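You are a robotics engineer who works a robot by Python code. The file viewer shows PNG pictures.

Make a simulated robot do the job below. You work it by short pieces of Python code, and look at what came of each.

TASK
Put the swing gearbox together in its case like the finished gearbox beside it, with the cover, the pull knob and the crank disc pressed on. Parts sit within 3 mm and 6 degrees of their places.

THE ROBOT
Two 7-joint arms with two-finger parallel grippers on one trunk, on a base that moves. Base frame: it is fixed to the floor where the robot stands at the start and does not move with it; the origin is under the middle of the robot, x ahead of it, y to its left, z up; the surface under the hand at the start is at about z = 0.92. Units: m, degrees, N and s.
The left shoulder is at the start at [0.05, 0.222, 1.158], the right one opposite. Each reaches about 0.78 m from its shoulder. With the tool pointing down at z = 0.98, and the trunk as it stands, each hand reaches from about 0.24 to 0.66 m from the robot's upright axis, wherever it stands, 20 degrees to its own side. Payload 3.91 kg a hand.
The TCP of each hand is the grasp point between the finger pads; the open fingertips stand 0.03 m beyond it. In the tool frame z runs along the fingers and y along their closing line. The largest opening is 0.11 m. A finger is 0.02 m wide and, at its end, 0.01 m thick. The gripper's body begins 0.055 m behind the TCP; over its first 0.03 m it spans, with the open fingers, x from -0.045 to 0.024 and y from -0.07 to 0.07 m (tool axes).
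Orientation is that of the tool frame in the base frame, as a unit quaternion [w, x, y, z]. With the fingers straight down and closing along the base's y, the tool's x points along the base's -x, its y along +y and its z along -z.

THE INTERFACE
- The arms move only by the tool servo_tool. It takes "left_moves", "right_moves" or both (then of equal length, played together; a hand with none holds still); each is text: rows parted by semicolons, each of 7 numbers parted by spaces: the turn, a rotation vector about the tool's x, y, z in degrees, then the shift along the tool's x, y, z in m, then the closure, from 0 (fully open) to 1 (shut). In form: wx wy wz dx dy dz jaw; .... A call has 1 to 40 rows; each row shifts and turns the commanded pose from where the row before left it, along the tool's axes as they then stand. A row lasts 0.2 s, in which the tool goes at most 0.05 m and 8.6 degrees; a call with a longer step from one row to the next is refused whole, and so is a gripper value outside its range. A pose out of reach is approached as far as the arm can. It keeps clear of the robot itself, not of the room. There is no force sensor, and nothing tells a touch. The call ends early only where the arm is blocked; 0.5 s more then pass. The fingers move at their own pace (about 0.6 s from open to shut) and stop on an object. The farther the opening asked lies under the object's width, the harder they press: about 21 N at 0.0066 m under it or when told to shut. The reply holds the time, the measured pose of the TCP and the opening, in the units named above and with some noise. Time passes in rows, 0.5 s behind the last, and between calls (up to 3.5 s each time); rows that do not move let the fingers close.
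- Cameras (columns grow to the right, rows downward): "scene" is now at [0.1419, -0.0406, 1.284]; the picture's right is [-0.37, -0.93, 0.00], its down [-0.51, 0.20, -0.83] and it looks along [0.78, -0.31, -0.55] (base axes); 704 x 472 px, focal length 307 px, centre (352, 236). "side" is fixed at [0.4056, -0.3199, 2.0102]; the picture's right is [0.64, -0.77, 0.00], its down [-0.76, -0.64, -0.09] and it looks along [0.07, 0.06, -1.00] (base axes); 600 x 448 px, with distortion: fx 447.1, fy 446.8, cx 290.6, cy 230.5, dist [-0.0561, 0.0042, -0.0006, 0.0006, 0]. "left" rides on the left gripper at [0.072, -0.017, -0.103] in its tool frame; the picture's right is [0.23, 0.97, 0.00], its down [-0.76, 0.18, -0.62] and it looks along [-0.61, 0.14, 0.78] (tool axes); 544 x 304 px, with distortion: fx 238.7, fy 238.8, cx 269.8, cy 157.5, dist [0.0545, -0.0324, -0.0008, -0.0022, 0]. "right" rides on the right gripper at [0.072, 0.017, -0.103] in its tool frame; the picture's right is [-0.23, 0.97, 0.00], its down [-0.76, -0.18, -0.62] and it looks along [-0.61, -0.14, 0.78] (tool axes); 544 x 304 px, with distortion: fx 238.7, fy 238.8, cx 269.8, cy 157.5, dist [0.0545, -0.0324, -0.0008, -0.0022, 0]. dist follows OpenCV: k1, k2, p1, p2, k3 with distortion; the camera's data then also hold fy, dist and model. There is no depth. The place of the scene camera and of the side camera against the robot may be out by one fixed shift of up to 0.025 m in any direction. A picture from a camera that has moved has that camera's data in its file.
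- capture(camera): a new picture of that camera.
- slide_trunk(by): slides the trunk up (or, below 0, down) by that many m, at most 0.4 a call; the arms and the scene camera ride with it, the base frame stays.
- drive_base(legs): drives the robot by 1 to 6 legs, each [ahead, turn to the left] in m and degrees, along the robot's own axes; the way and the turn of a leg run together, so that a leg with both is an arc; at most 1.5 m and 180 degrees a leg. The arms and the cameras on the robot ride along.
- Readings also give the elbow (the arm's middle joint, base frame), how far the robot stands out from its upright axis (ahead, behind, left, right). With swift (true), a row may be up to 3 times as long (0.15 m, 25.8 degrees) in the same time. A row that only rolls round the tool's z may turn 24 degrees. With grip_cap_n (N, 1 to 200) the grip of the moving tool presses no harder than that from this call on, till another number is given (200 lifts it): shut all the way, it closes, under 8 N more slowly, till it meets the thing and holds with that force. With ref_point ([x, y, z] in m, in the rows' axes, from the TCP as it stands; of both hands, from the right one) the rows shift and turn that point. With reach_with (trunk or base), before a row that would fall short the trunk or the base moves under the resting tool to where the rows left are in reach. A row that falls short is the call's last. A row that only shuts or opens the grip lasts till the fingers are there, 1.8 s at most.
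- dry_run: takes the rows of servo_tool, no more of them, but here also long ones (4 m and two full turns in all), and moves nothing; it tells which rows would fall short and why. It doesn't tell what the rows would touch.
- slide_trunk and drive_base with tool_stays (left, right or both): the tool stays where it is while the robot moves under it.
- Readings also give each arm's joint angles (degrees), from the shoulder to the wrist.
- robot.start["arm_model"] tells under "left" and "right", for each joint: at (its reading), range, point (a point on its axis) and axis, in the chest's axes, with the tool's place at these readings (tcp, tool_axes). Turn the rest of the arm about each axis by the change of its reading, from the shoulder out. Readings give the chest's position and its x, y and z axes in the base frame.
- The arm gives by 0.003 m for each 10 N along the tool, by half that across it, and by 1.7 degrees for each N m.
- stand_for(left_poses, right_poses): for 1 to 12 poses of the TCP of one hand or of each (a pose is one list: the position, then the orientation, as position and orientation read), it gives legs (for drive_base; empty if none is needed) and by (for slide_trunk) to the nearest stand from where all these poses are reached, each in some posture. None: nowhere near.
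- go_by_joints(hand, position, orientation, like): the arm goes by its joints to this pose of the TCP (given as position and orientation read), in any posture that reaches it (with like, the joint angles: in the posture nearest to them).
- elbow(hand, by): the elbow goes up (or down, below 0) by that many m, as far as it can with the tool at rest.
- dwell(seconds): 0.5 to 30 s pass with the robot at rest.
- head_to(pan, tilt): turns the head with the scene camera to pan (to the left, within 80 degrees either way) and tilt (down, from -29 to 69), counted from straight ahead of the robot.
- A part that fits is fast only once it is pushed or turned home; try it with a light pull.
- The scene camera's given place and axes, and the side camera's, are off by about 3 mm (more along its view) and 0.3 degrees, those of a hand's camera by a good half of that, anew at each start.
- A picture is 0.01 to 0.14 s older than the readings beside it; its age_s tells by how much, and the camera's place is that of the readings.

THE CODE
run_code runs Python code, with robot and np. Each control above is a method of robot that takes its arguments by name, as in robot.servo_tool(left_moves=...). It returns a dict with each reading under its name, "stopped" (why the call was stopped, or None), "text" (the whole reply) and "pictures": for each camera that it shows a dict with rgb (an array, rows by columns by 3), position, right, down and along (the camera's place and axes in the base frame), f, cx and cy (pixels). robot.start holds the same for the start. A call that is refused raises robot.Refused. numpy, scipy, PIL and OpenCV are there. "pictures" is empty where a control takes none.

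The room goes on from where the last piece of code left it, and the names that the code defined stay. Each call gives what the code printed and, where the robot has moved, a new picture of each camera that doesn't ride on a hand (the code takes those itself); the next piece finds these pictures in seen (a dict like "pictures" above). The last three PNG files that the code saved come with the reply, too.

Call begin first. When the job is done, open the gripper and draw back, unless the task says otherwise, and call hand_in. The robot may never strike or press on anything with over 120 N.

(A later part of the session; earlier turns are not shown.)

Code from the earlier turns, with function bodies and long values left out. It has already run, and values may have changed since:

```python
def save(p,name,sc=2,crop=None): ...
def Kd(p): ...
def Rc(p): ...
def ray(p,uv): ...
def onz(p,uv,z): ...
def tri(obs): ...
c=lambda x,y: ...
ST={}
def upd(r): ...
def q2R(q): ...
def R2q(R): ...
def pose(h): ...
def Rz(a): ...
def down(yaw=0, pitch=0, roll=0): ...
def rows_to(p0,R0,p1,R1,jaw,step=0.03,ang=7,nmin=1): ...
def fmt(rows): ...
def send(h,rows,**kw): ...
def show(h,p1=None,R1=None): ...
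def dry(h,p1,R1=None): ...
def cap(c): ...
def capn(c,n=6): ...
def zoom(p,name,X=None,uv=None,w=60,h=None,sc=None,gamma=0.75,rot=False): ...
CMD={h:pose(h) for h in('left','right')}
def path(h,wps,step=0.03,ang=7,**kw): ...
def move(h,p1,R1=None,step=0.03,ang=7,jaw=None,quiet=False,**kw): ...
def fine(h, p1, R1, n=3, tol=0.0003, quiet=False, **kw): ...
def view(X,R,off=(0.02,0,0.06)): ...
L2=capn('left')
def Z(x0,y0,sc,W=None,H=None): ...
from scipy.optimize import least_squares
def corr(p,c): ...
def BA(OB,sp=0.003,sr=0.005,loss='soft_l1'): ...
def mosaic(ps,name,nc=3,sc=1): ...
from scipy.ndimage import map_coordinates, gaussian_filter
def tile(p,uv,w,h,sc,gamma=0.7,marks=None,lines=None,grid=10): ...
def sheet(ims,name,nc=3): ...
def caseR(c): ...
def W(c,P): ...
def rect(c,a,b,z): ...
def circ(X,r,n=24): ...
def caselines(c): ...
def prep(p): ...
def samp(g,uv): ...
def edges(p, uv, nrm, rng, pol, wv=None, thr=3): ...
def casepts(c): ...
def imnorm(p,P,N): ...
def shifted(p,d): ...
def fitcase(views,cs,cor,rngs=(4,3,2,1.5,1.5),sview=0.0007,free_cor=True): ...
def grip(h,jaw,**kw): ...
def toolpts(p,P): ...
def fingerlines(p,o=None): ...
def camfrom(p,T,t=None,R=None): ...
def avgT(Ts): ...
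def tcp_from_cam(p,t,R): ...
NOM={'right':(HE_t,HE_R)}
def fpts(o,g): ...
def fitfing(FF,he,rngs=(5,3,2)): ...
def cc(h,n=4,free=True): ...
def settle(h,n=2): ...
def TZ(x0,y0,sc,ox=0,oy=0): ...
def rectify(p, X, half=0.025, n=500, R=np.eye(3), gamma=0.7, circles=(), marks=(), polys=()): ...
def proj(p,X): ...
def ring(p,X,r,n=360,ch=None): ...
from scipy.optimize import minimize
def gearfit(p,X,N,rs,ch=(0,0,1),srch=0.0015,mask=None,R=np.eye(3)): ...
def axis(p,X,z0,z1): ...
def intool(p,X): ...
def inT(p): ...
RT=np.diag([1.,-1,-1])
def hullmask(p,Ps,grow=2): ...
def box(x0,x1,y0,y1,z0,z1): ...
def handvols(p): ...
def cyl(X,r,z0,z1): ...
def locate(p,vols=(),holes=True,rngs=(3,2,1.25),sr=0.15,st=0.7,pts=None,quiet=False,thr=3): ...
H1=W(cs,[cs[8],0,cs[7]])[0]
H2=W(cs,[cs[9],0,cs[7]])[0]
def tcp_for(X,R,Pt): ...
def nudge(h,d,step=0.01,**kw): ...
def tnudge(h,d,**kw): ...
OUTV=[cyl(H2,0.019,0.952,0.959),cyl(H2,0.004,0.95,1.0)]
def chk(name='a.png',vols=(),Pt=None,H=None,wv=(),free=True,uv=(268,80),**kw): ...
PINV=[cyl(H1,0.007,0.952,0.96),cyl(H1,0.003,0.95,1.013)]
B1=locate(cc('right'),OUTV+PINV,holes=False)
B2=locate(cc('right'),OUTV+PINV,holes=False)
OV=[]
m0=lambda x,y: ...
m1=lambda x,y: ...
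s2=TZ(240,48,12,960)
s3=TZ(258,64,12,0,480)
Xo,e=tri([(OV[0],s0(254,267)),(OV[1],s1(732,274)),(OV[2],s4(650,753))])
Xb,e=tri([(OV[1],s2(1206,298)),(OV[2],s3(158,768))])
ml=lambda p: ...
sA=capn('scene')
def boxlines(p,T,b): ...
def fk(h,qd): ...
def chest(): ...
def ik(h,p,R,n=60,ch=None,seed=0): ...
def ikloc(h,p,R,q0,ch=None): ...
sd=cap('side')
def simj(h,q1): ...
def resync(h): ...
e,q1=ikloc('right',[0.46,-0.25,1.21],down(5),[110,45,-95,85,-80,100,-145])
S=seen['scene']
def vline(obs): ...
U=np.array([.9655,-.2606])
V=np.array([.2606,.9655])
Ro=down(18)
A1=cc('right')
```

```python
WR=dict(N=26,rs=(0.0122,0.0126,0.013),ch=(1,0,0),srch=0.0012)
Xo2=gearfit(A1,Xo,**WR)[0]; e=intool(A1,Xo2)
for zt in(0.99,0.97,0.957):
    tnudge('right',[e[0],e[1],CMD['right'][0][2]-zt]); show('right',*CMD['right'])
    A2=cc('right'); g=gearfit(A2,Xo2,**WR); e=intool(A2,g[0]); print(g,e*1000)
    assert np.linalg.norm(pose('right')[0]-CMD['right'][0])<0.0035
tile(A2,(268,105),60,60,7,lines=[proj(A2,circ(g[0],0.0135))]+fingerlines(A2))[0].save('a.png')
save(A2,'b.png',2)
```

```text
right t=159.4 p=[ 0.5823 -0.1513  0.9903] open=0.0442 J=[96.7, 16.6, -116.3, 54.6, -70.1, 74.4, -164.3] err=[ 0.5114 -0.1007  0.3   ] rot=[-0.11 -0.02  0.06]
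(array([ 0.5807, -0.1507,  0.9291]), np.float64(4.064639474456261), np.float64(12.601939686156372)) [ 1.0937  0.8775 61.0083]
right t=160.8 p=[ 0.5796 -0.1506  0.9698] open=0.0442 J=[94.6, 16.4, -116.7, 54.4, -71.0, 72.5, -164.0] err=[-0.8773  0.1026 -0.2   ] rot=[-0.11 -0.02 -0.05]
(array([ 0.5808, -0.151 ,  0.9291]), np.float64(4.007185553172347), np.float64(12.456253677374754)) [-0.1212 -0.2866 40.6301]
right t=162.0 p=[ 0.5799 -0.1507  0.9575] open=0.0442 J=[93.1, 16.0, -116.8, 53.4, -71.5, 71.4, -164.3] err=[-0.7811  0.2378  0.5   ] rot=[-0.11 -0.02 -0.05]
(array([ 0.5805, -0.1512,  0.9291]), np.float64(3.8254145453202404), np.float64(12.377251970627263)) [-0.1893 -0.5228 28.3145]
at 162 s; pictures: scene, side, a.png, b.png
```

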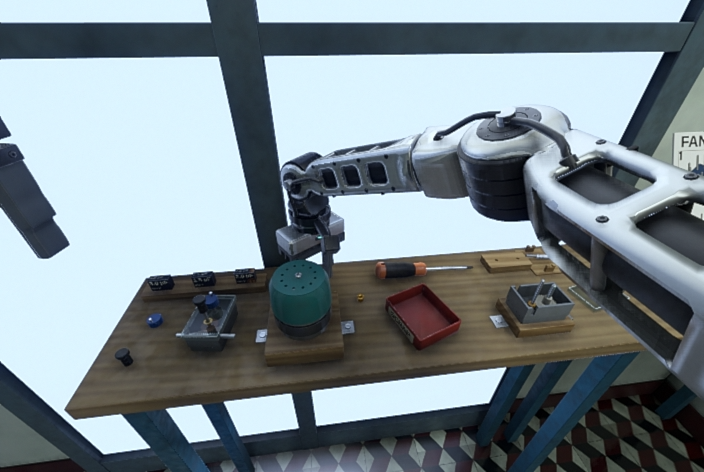

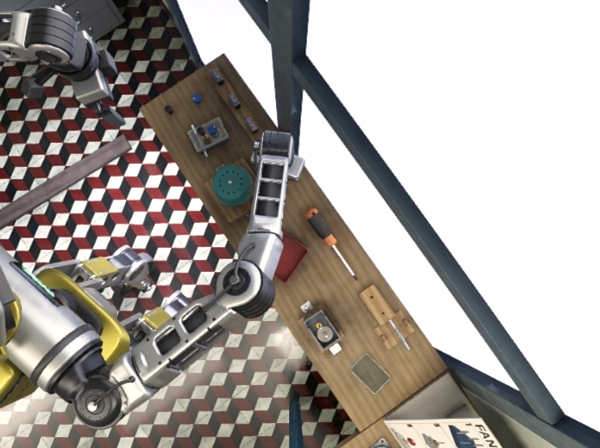

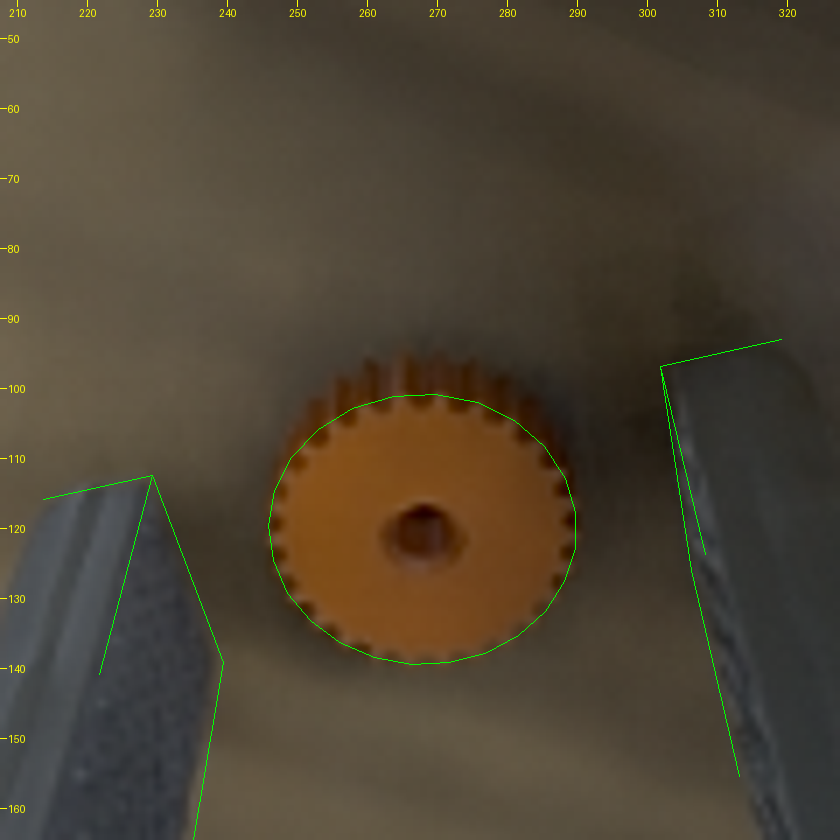

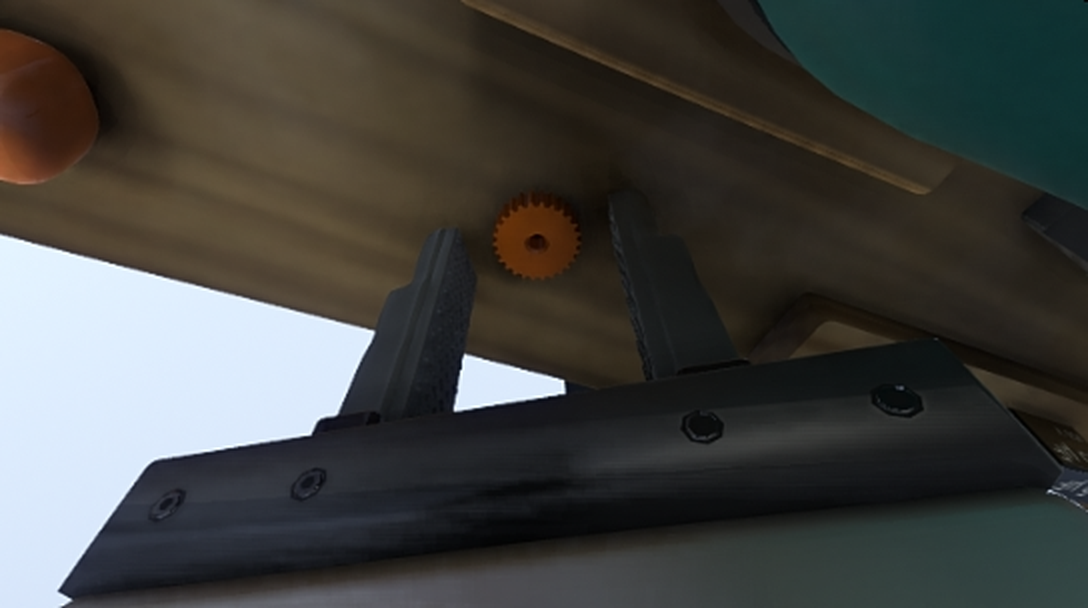

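```python
tnudge('right',[0,-0.0003,0.0045]); A2=cc('right'); g=gearfit(A2,Xo2,**WR); print(g,intool(A2,g[0])*1000)
grip('right',0.72); grip('right',1.0,grip_cap_n=15)
A3=cc('right'); g=gearfit(A3,g[0],**WR); Wt=intool(A3,g[0]); print(g,Wt*1000)
p0=CMD['right'][0]
path('right',[(p0+[0,0,0.01],None,0.005),(p0+[0,0,0.09],None,0.02)]); settle('right'); show('right',*CMD['right'])
A4=cc('right'); print(gearfit(inT(A3),Wt,R=RT,**WR)); print(gearfit(inT(A4),Wt,R=RT,**WR))
sheet([tile(p,(268,120),35,35,10,lines=[proj(inT(p),circ(Wt,0.0135))],gamma=0.5)[0] for p in(A3,A4)],'a.png',2)
```

```text
(array([ 0.581 , -0.1509,  0.9291]), np.float64(4.047970337296013), np.float64(12.482706626190112)) [ 0.025  -0.5101 23.1722]
right opening 0.0312
right opening 0.0239
(array([ 0.5808, -0.1513,  0.9291]), np.float64(2.3637430442143366), np.float64(12.622797363785677)) [ 0.4572  0.1593 23.0908]
right t=167.8 p=[ 0.5814 -0.1512  1.0429] open=0.0239 J=[100.8, 17.7, -113.7, 56.0, -69.8, 79.5, -163.7] err=[0.6262 0.0231 0.4   ] rot=[-0.11 -0.02 -0.05]
(array([0.0005, 0.0002, 0.0231]), np.float64(2.366173398758272), np.float64(8.443041723048598))
(array([0.0003, 0.0003, 0.0231]), np.float64(3.6136007607747422), np.float64(0.298652985585966))
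at 168 s; pictures: scene, side, a.png
```

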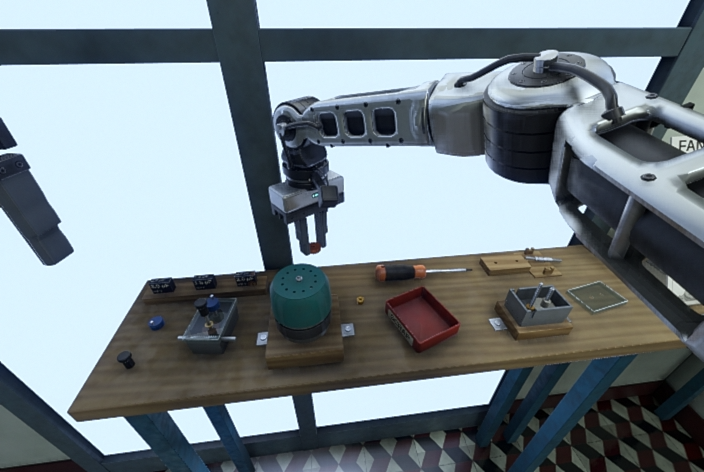

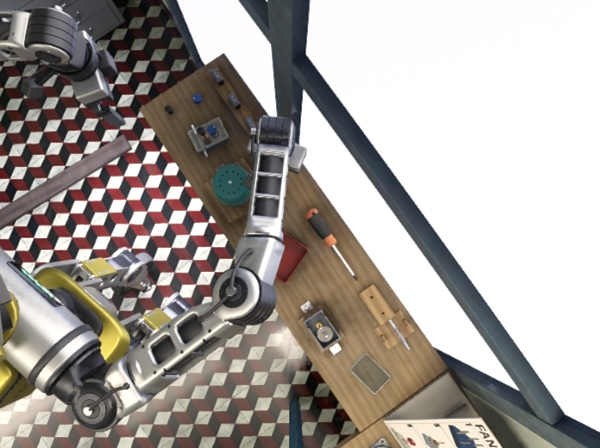

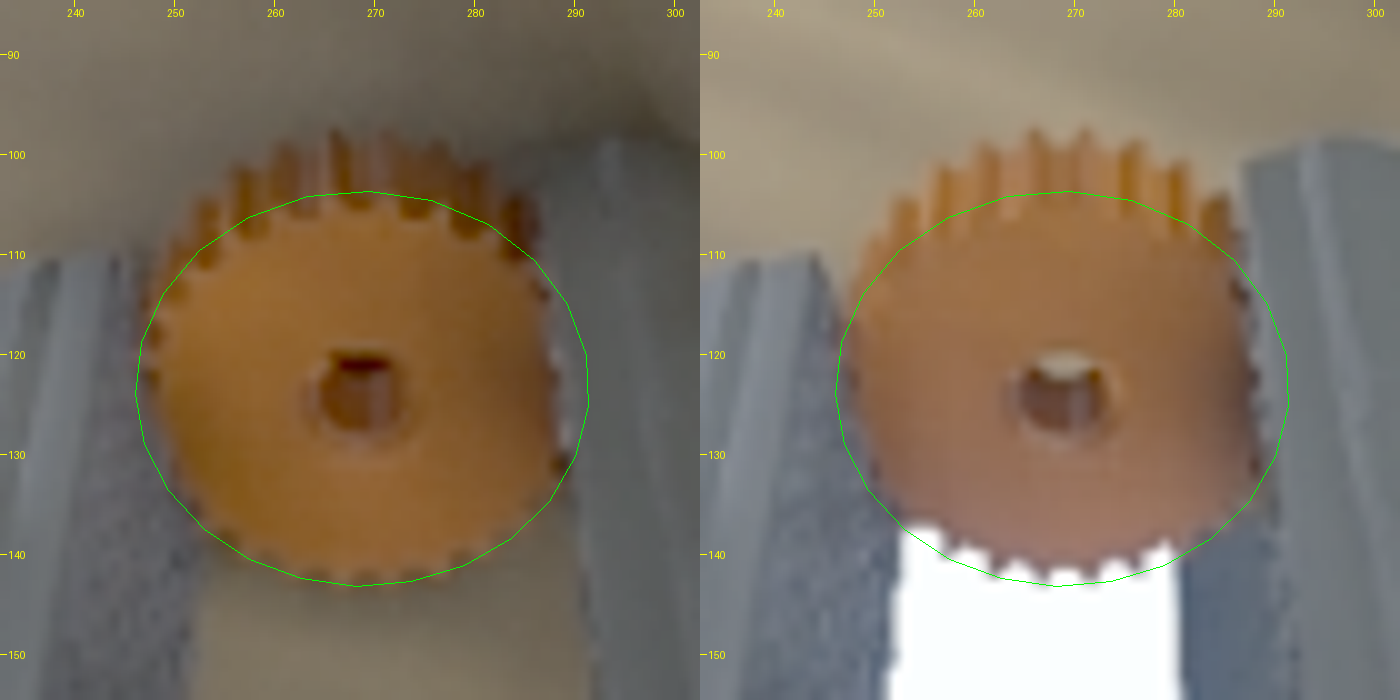

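```python
T1,e=tri([(B1,(270.4,106.3)),(B2,(284.8,107.3))]); print('pull top',T1,(T1-H1)*1000,e)
T2,e=tri([(B1,(273.8,126.6)),(B2,(252.4,105.8))]); print('out top',T2,(T2-H2)*1000,e)
Wt=np.array([0.0004,0.0002,0.0231])
move('right',[0.54,-0.22,1.09],down(0))
Rw=down(-105)
print(dry('right',[0.36,-0.456,1.08],Rw))
```

```text
pull top [ 0.3608 -0.4559  1.011 ] [ 0.3736  0.0873 59.0219] [array([-0.1, -0.1]), array([-0.1,  0.1])]
out top [ 0.3542 -0.4788  0.9986] [ 0.0711  0.1365 46.6108] [array([0., 0.]), array([ 0., -0.])]
right t=169.1 p=[ 0.5405 -0.2207  1.0902] open=0.0239 J=[110.8, 33.1, -116.7, 74.1, -68.9, 80.9, -144.8] err=[ 0.5 -0.7  0.2] rot=[ 0.11 -0.23  0.  ]
every row is in reach
at 169 s; pictures: scene, side
```

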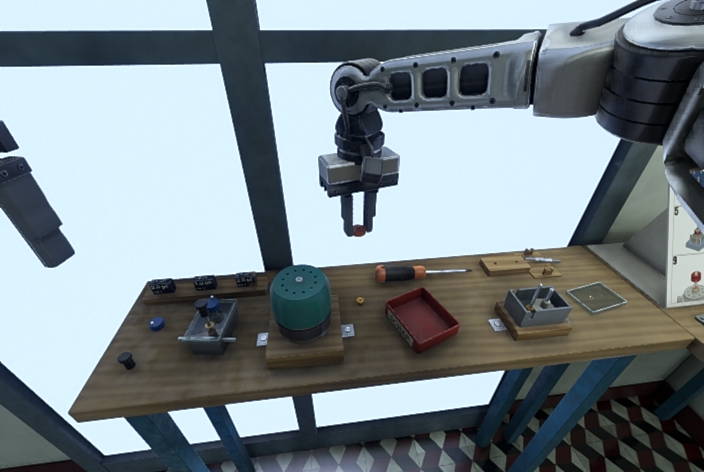

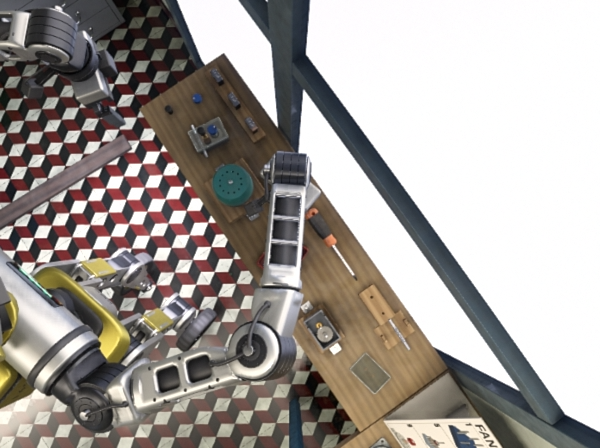

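```python
move('right',[0.44,-0.36,1.09],down(-50)); robot.head_to(pan=-50,tilt=40)
move('right',tcp_for([T1[0],T1[1],1.055],Rw,Wt),Rw); settle('right')
wv_=[cyl(Wt,0.014,Wt[2],Wt[2]+0.009)]
q,X=chk(vols=wv_,Pt=Wt,H=T1,wv=OUTV+PINV,holes=False,rngs=(4,3,2,1.25))
print(gearfit(inT(q),Wt,R=RT,**WR))
```

```text
right t=171.1 p=[ 0.4404 -0.3603  1.0885] open=0.0238 J=[122.8, 64.1, -122.9, 97.5, -76.6, 85.2, -101.2] err=[ 0.4 -0.3 -1.5] rot=[ 0.21 -0.1   0.1 ]
right t=174.4 p=[ 0.3613 -0.4568  1.077 ] open=0.0238 J=[127.8, 87.5, -121.5, 104.5, -86.9, 95.7, -58.1] err=[ 0.8305 -0.5559 -1.1   ] rot=[ 0.    0.   -0.27]
locate: n 44 med 0.184 shift mm [-0.4663  0.4859 -0.2277] rot [0.0194 0.0208 0.0065]
part [ 0.3602 -0.4555  1.0542] off mm [-0.5498  0.4349 43.1703] tilt [-0.03  0.02] z-cmd -0.84
(array([0.0006, 0.0012, 0.0231]), np.float64(1.3785210139946642), np.float64(11.522213034338842))
at 175 s; pictures: scene, side, a.png
```

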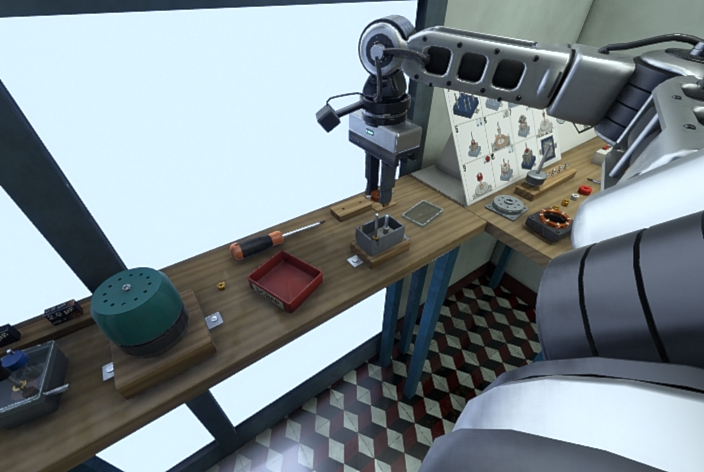

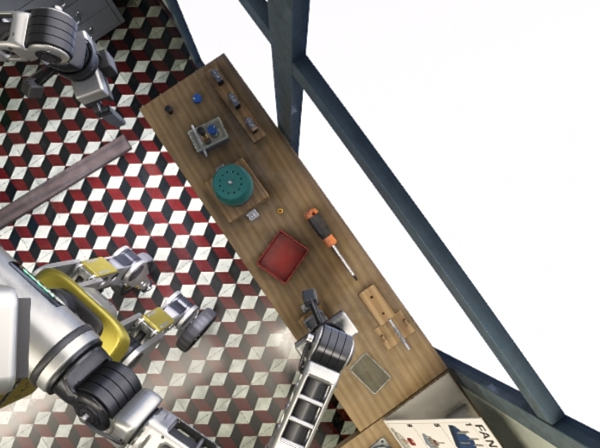

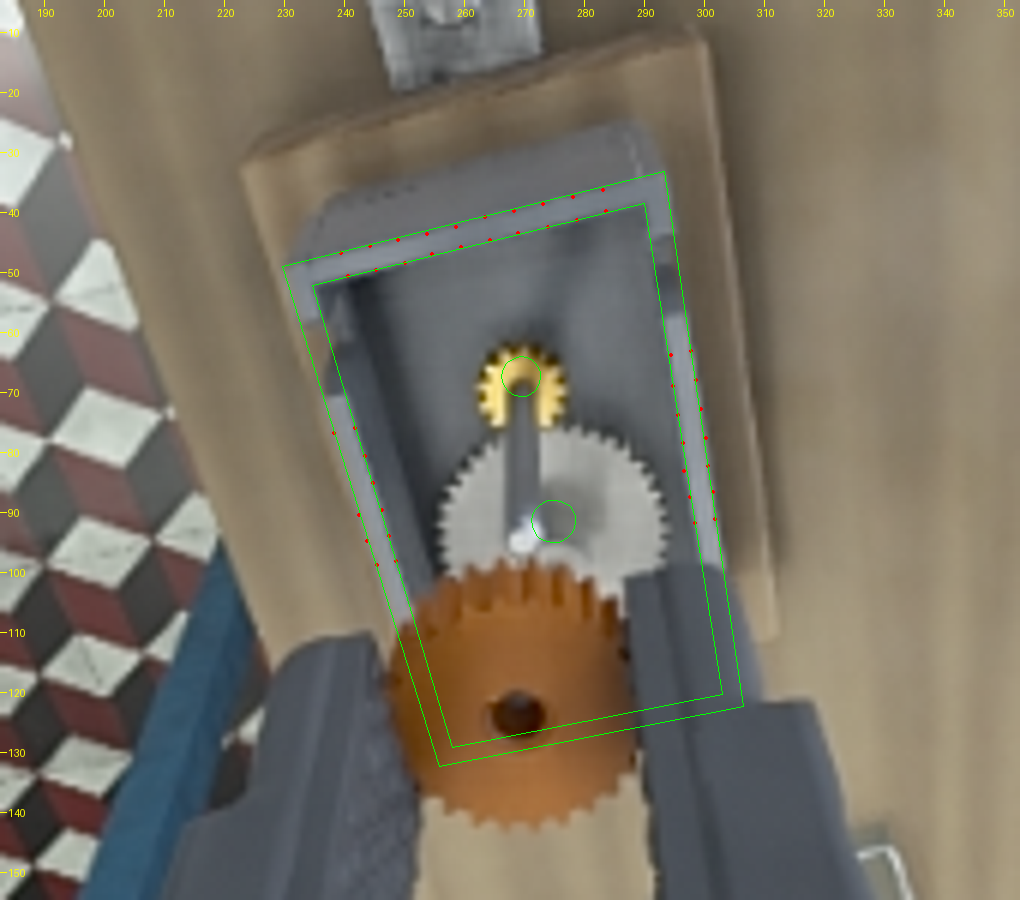

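```python
print('spindle top seen', proj(q,T1))
for zt in(1.0225,1.0225):
    nudge('right',np.r_[T1[:2]-X[:2],zt-X[2]])
    q,X=chk(vols=wv_,Pt=Wt,H=T1,wv=OUTV+PINV,holes=False)
sheet([tile(p,(268,115),40,40,9,lines=[proj(inT(p),circ(Wt,0.0132)),proj(inT(p),circ(Wt+[0,0,0.008],0.0132)),proj(inT(p),circ(Wt,0.0033))],gamma=0.6)[0] for p in(A4,q)],'b.png',2)
```

```text
spindle top seen [[269.9236  94.2381]]
locate: n 36 med 0.203 shift mm [-0.4537 -0.5223  0.2417] rot [-0.0363  0.0187  0.0137]
part [ 0.3611 -0.4571  1.0232] off mm [ 0.3115 -1.1864 12.2372] tilt [-0.03 -0.05] z-cmd -0.11
locate: n 33 med 0.247 shift mm [-0.318  -0.6082 -0.0654] rot [-0.0202  0.0018 -0.0088]
part [ 0.3602 -0.4557  1.0225] off mm [-0.5783  0.1979 11.509 ] tilt [-0.02 -0.02] z-cmd -0.11
at 178 s; pictures: scene, side, a.png, b.png
```

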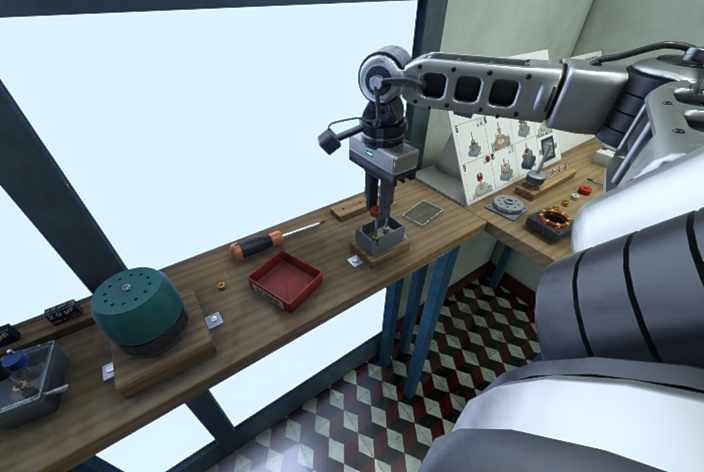

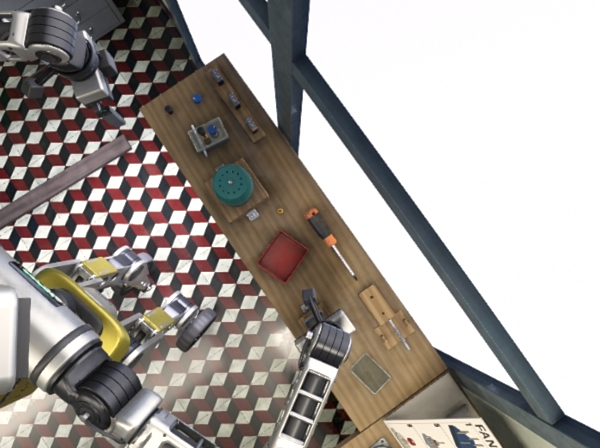

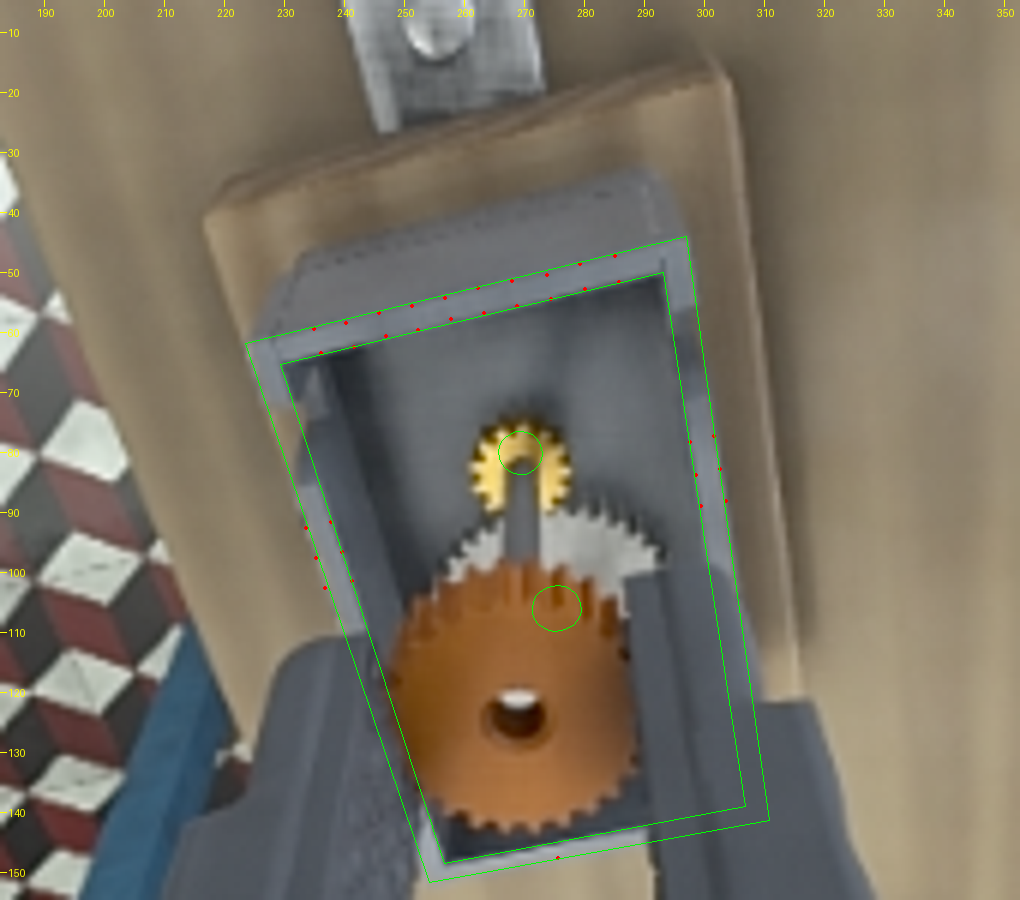

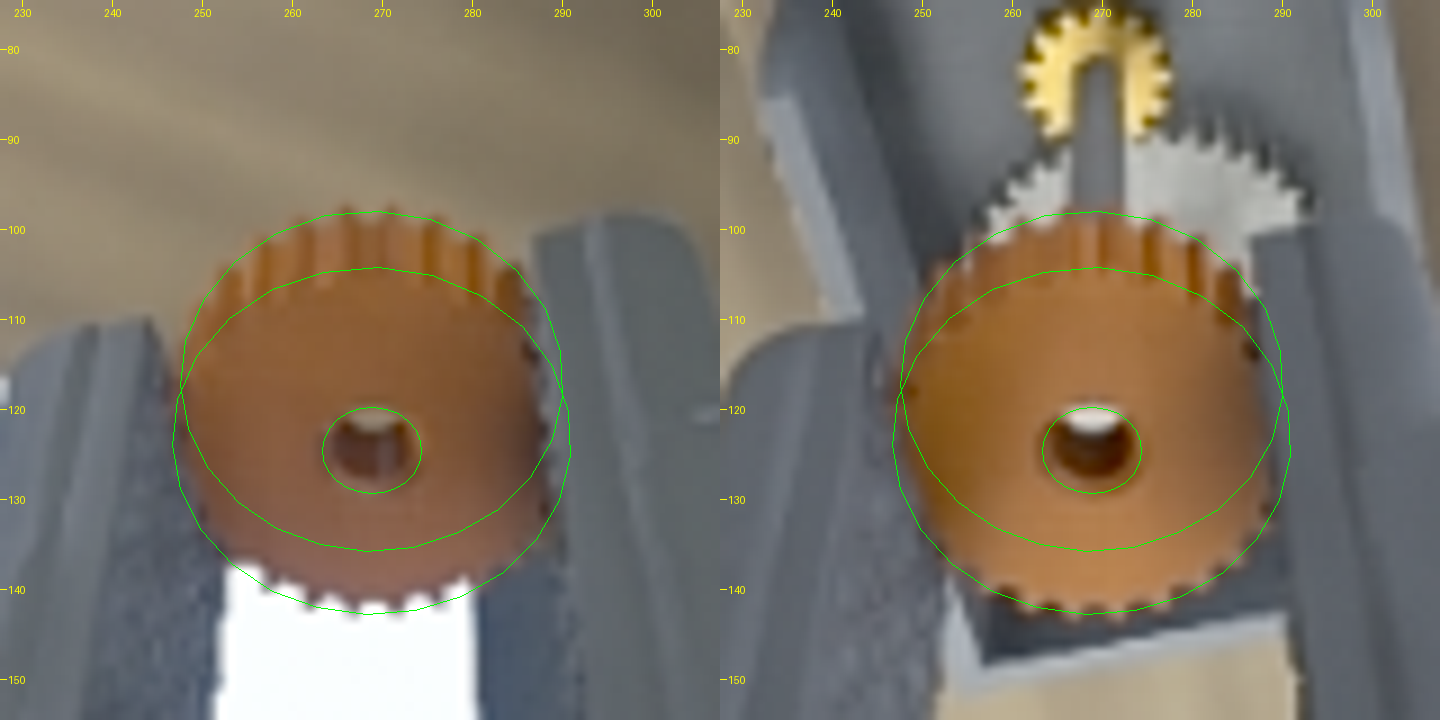

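```python
def pshift(pa,pb,mask):
    # translation (px) of masked region from pa to pb, on normalised colour gradients
    def f(p):
        g=prep(p); a=g[...,0]-g[...,2]; b=g.mean(-1); return [gaussian_filter(a,0.5)-gaussian_filter(a,2.5),gaussian_filter(b,0.5)-gaussian_filter(b,2.5)]
    A,B=f(pa),f(pb); ys,xs=np.nonzero(mask); a=np.concatenate([x[ys,xs] for x in A]); a=a/np.linalg.norm(a)
    def c(d):
        b=np.concatenate([map_coordinates(x,[ys+d[1],xs+d[0]],order=1) for x in B]); return -a@b/np.linalg.norm(b)
    d0=min([(c((i,j)),i,j) for i in range(-3,4) for j in range(-4,5)])[1:]
    s=minimize(c,d0,method='Nelder-Mead',options=dict(xatol=0.02,initial_simplex=np.array(d0)+np.array([[0,0],[.5,0],[0,.5]]))); return s.x.round(2),round(-s.fun,2)
qref=q; wm=hullmask(inT(q),[cyl(Wt,0.0135,Wt[2],Wt[2]+0.008)],1)
for i in range(7):
    e=(T1[:2]-X[:2]); e=e*0.6 if (np.linalg.norm(e)>0.0003 and i<3) else e*0
    nudge('right',np.r_[e,-0.002],step=0.002)
    q,X=chk(vols=wv_,Pt=Wt,H=T1,wv=OUTV+PINV,holes=False,quiet=True); d,c=pshift(qref,q,wm); print('   wheel shift px',d,c)
    if np.linalg.norm(d)>0.8 or q['tcp'][0][2]-CMD['right'][0][2]>0.0015: break
tile(q,(268,115),40,40,9,lines=[proj(inT(q),circ(Wt,0.0132))],gamma=0.6)[0].save('b.png')
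```

```text
part [ 0.3609 -0.4552  1.0208] off mm [0.1026 0.6908 9.845 ] tilt [-0.01 -0.05] z-cmd 0.23
   wheel shift px [-0.04  0.14] 0.98
part [ 0.3613 -0.4557  1.0185] off mm [0.5114 0.2122 7.4777] tilt [-0.01 -0.03] z-cmd -0.14
   wheel shift px [0.05 0.12] 0.9
part [ 0.3607 -0.4562  1.0165] off mm [-0.0743 -0.2836  5.5159] tilt [-0.04 -0.04] z-cmd -0.1
   wheel shift px [-0.07  0.31] 0.92
part [ 0.3608 -0.4562  1.0146] off mm [ 0.0051 -0.2423  3.5992] tilt [-0.01  0.01] z-cmd -0.02
   wheel shift px [0.05 0.7 ] 0.76
part [ 0.3608 -0.4561  1.0127] off mm [-0.0018 -0.202   1.6619] tilt [-0.01 -0.  ] z-cmd 0.05
   wheel shift px [0.03 1.3 ] 0.52
at 184 s; pictures: scene, side, a.png, b.png
```

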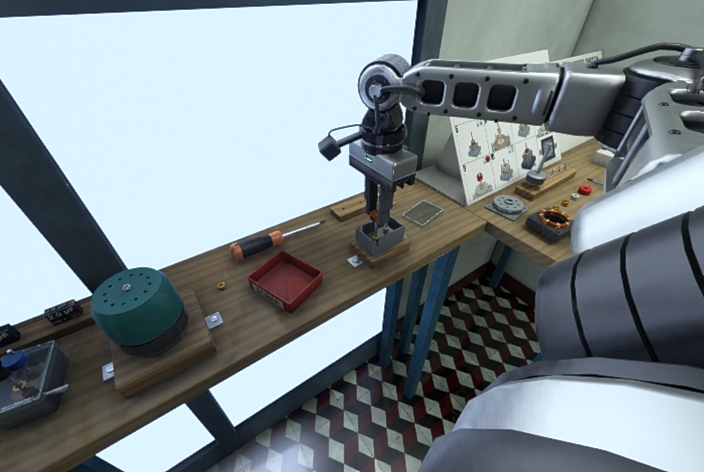

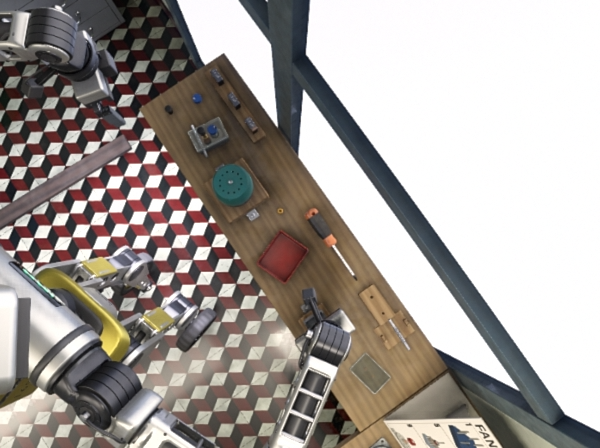

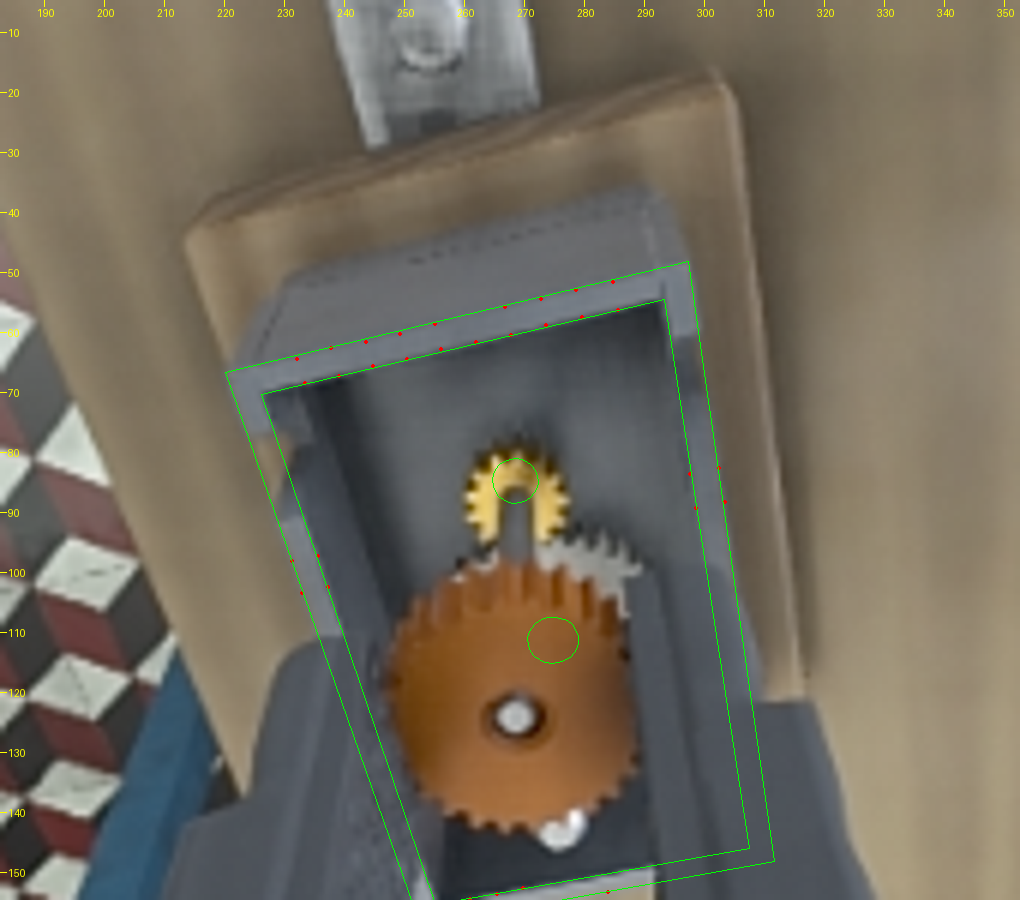

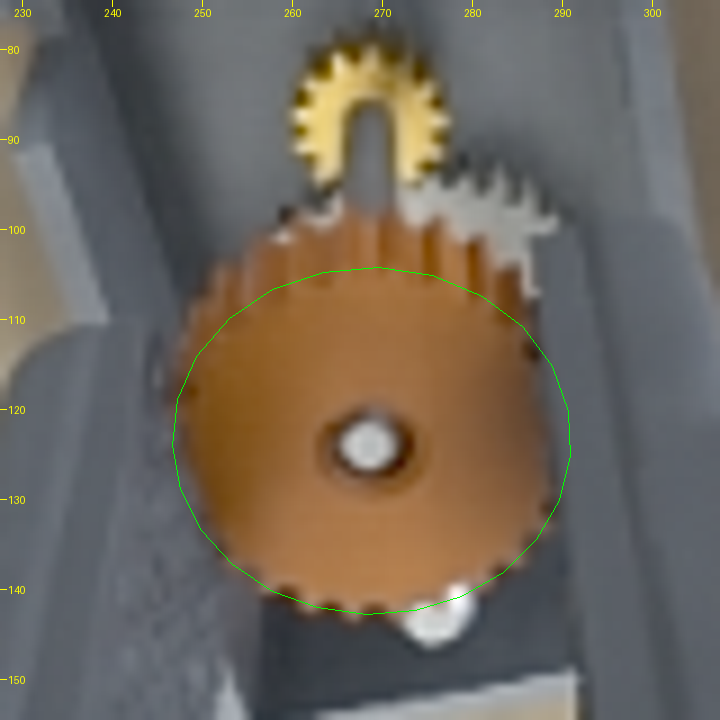

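```python
for zt in(1.027,1.018,1.0112):
    e=(H1[:2]+[0.0002,0]-X[:2]); e=e*0.6 if np.linalg.norm(e)>0.0003 else e*0
    nudge('right',np.r_[e,zt-q['tcp'][0][2]],step=0.003)
    q,X=chk(vols=wv_,Pt=Wt,H=H1,wv=OUTV+PINV,holes=False,quiet=True)
    assert q['tcp'][0][2]-CMD['right'][0][2]<0.002
qa=q
grip('right',0.72,grip_cap_n=200); qb=cc('right')
nudge('right',[0,0,0.05]); grip('right',0.3)
WHV=[cyl(H1,0.014,0.958,0.968)]
B1=locate(cc('right'),OUTV+PINV+WHV,holes=False)
for z in(0.966,0.967,0.968):
    g=gearfit(B1,[H1[0],H1[1],z],**WR); print((g[0]-H1)*1000,g[1:])
sheet([tile(p,(268,105),45,45,6,lines=[proj(p,circ([H1[0],H1[1],0.967],0.0132))],gamma=0.6)[0] for p in(qa,qb,B1)],'b.png')
```

```text
part [ 0.3607 -0.4562  1.0038] off mm [ 0.3516 -0.2372 51.7915] tilt [-0. -0.] z-cmd -0.09
part [ 0.3609 -0.4562  0.9952] off mm [ 0.5356 -0.2146 43.1798] tilt [0.   0.03] z-cmd 0.16
part [ 0.3605 -0.4554  0.9881] off mm [ 0.0838  0.64   36.1148] tilt [-0. -0.] z-cmd 0.14
right opening 0.0308
right opening 0.0771
locate: n 91 med 0.173 shift mm [-0.5196 -0.468   0.1916] rot [-0.0312  0.018   0.0031]
[-0.2758 -0.5625 14.0295] (np.float64(3.9715199002646555), np.float64(0.8865100533457214))
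[-0.1031 -0.2419 15.0295] (np.float64(4.146327677160293), np.float64(0.8752609899235999))
[ 0.071   0.0753 16.0295] (np.float64(4.311324795247001), np.float64(0.8721211032311083))
at 192 s; pictures: scene, side, a.png, b.png
```

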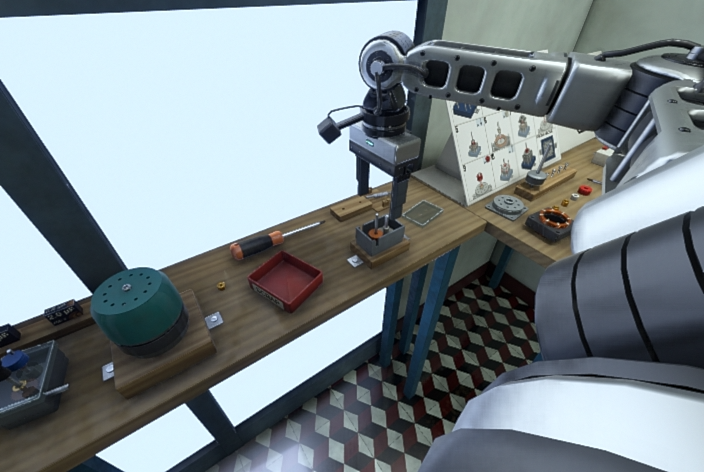

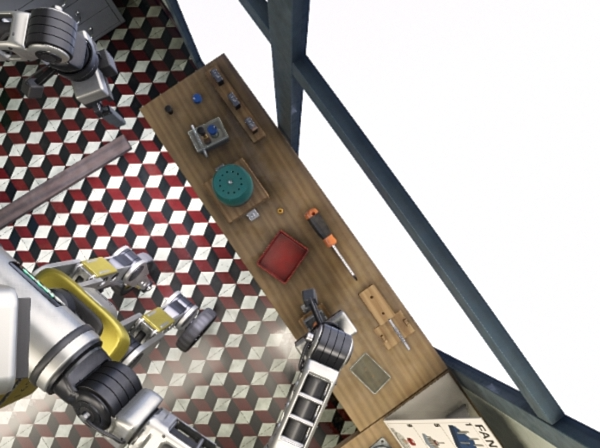

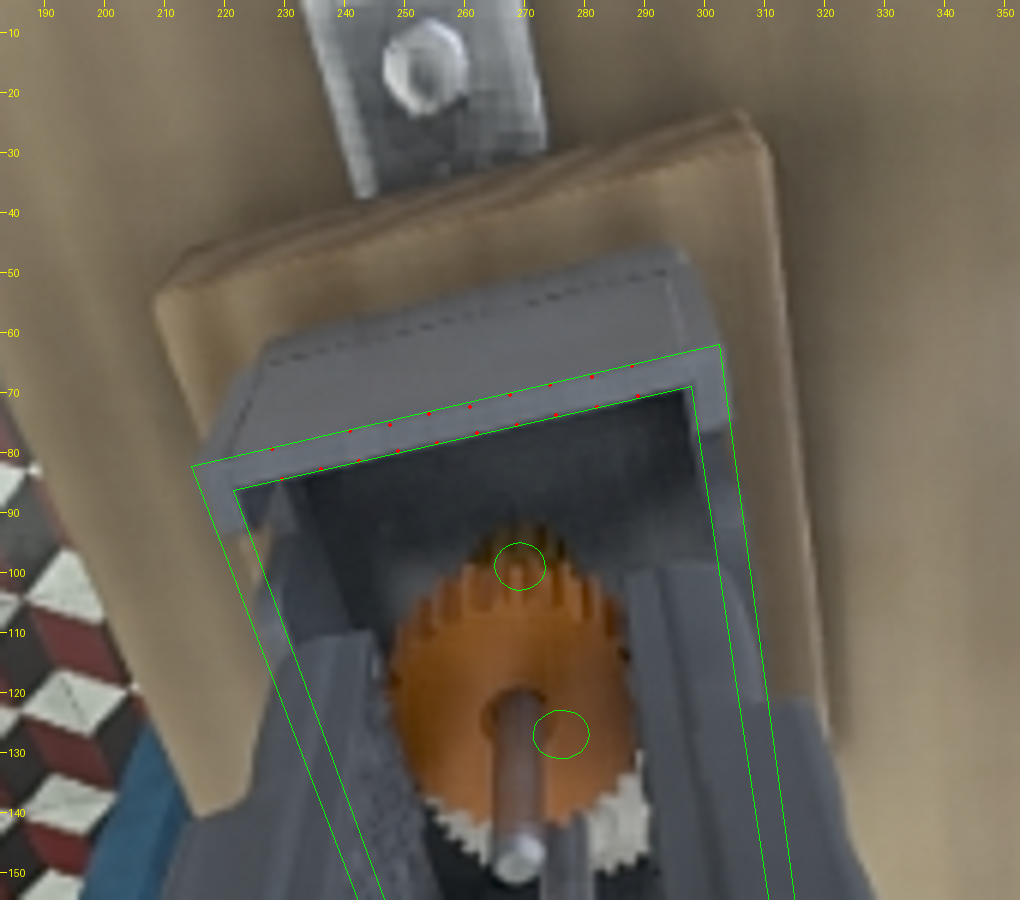

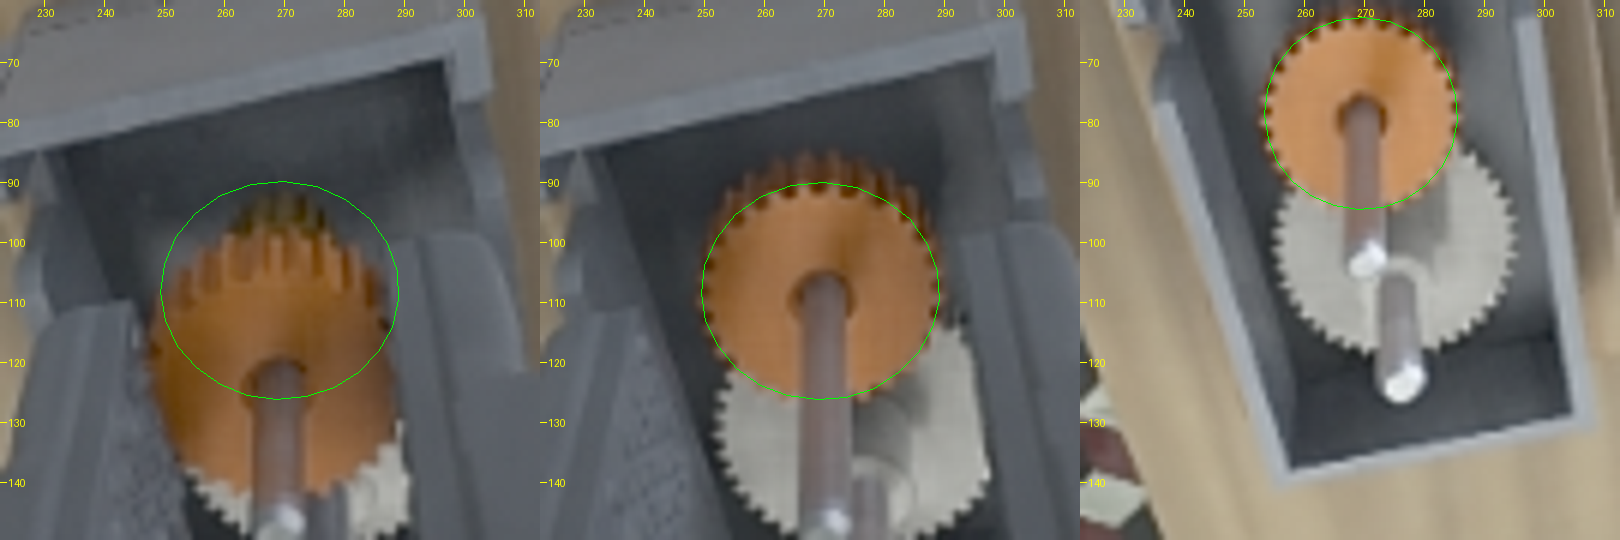

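```python
Rb=down(-28)
move('right',[0.42,-0.38,1.09],down(-60),jaw=0.74); robot.head_to(pan=-35,tilt=40)
move('right',[Xb[0],Xb[1],1.08],Rb); move('right',[Xb[0],Xb[1],1.0],Rb); settle('right')
def circfit(p,X,r,pol,rngs=(3,2,1.25),wv=None,mask=None,n=40,fitr=True,R=np.eye(3),thr=3,m=None):
    t=np.arange(n)*2*np.pi/n; N=np.c_[np.cos(t),np.sin(t),0*t]
    if mask is not None: N=N[mask(np.degrees(t))]
    N=N@R.T; x=np.array([0,0,r]); pts=lambda x:np.array(X)+R@np.r_[x[:2],0]+x[2]*N
    for rng in rngs:
        uv,nn=imnorm(p,pts(x),N); e,ok,b=edges(p,uv,nn,rng,pol,wv,thr)
        if m is not None:
            iu=uv.round().astype(int); ok&=m[iu[:,1].clip(0,303),iu[:,0].clip(0,543)]==0
        s=least_squares(lambda x:np.r_[((proj(p,pts(x))-e)*nn).sum(1)[ok],(x[2]-r)*(10 if fitr else 1e5)],x,x_scale=0.001,loss='cauchy',f_scale=0.4); x=s.x
    return np.array(X)+R@np.r_[x[:2],0],x[2],ok.sum(),np.median(abs(s.fun)).round(2)
A1=cc('right'); g=circfit(A1,Xb,0.0064,-1,wv=(0.5,0.5,0)); print(g,intool(A1,g[0])*1000)
tile(A1,(268,95),40,40,9,lines=[proj(A1,circ(g[0],g[1]))]+fingerlines(A1))[0].save('a.png')
```

```text
right t=193.9 p=[ 0.4191 -0.3806  1.0891] open=0.0288 J=[117.9, 70.6, -114.5, 100.4, -80.9, 90.4, -92.0] err=[-0.9 -0.6 -0.9] rot=[ 0.06  0.1  -0.26]
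right t=196.9 p=[ 0.5117 -0.2137  1.0798] open=0.0288 J=[108.8, 37.9, -110.9, 83.5, -74.4, 83.1, -110.1] err=[ 0.7052 -0.5489 -0.2   ] rot=[-0.22  0.06  0.12]
right t=197.9 p=[ 0.5116 -0.2134  0.9996] open=0.0288 J=[100.2, 37.6, -113.0, 83.8, -80.0, 74.5, -108.8] err=[ 0.6052 -0.2489 -0.4   ] rot=[-0.11  0.03 -0.02]
(array([ 0.5097, -0.2131,  0.9276]), np.float64(0.006409914775181055), np.int64(40), np.float64(0.12)) [ 1.1383  0.0062 72.5482]
at 198 s; pictures: scene, side, a.png
```

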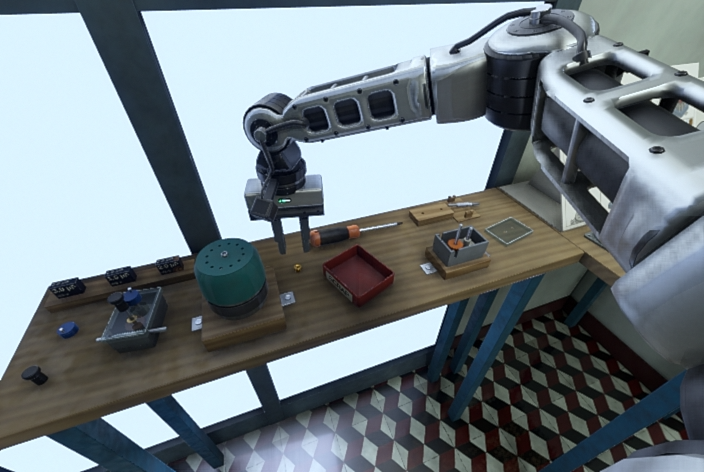

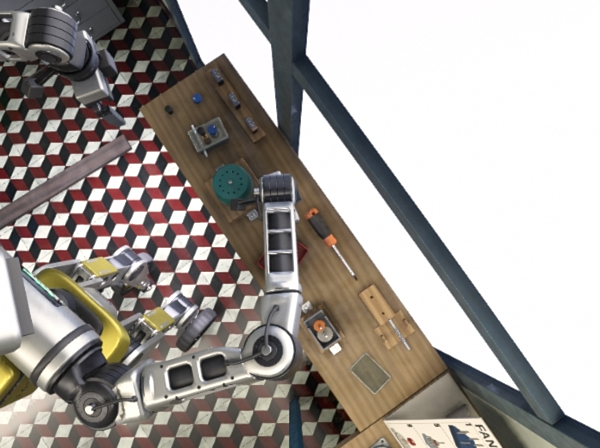

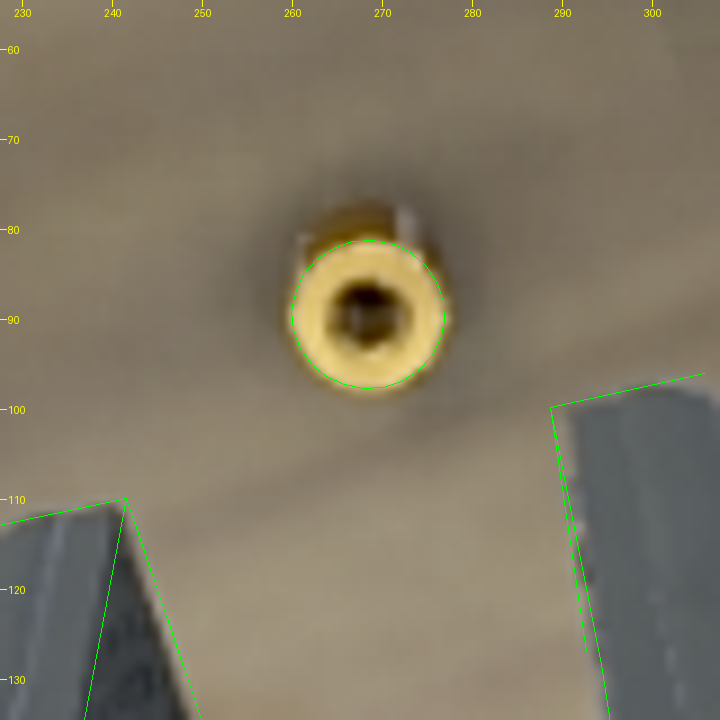

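```python
Xb,e=tri([(OV[1],s2(1206,298)),(OV[2],s3(158,768)),(A1,proj(A1,g[0])[0])]); print(Xb,e)
Xn=onz(OV[1],s2(1208,214),Xb[2])
for dz in(0.008,0.009,0.010,0.011): print(dz,proj(OV[1],Xn-[0,0,dz]),s2(1208,114))
Xb=circfit(A1,Xb,0.0064,-1,wv=(0.5,0.5,0))[0]; e=intool(A1,Xb)
for zt in(0.975,0.96):
    tnudge('right',[e[0],e[1],CMD['right'][0][2]-zt]); show('right',*CMD['right'])
    A2=cc('right'); g=circfit(A2,Xb,0.0064,-1,wv=(0.5,0.5,0)); e=intool(A2,g[0]); print(g,e*1000)
    assert np.linalg.norm(pose('right')[0]-CMD['right'][0])<0.0035
tile(A2,(268,110),40,40,9,lines=[proj(A2,circ(g[0],g[1])),proj(A2,circ(g[0]-[0,0,0.01],0.0067))]+fingerlines(A2))[0].save('a.png')
```

```text
[ 0.51   -0.2131  0.9285] [array([ 0.4, -0.1]), array([-0.1, -0.7]), array([0.3, 0.9])]
0.008 [[259.337   57.5122]] [260.2083  57.0417]
0.009 [[259.2302  56.5498]] [260.2083  57.0417]
0.01 [[259.124   55.5918]] [260.2083  57.0417]
0.011 [[259.0182  54.6381]] [260.2083  57.0417]
right t=199.8 p=[ 0.5091 -0.2128  0.9751] open=0.0288 J=[97.5, 37.2, -113.6, 83.5, -81.7, 71.9, -108.2] err=[-0.5859 -0.4606  0.1   ] rot=[-0.14 -0.08 -0.02]
(array([ 0.5096, -0.213 ,  0.9285]), np.float64(0.0062834698730497955), np.int64(40), np.float64(0.16)) [-0.3831 -0.304  46.1378]
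right t=201.0 p=[ 0.5097 -0.2142  0.9611] open=0.0288 J=[96.1, 36.5, -115.1, 82.4, -82.1, 69.5, -108.5] err=[-0.1814 -1.4123  1.1   ] rot=[-0.14 -0.08 -0.02]
(array([ 0.5102, -0.2138,  0.9285]), np.float64(0.006293376423366946), np.int64(40), np.float64(0.15)) [ 0.2366 -0.0199 31.7149]
at 201 s; pictures: scene, side, a.png
```

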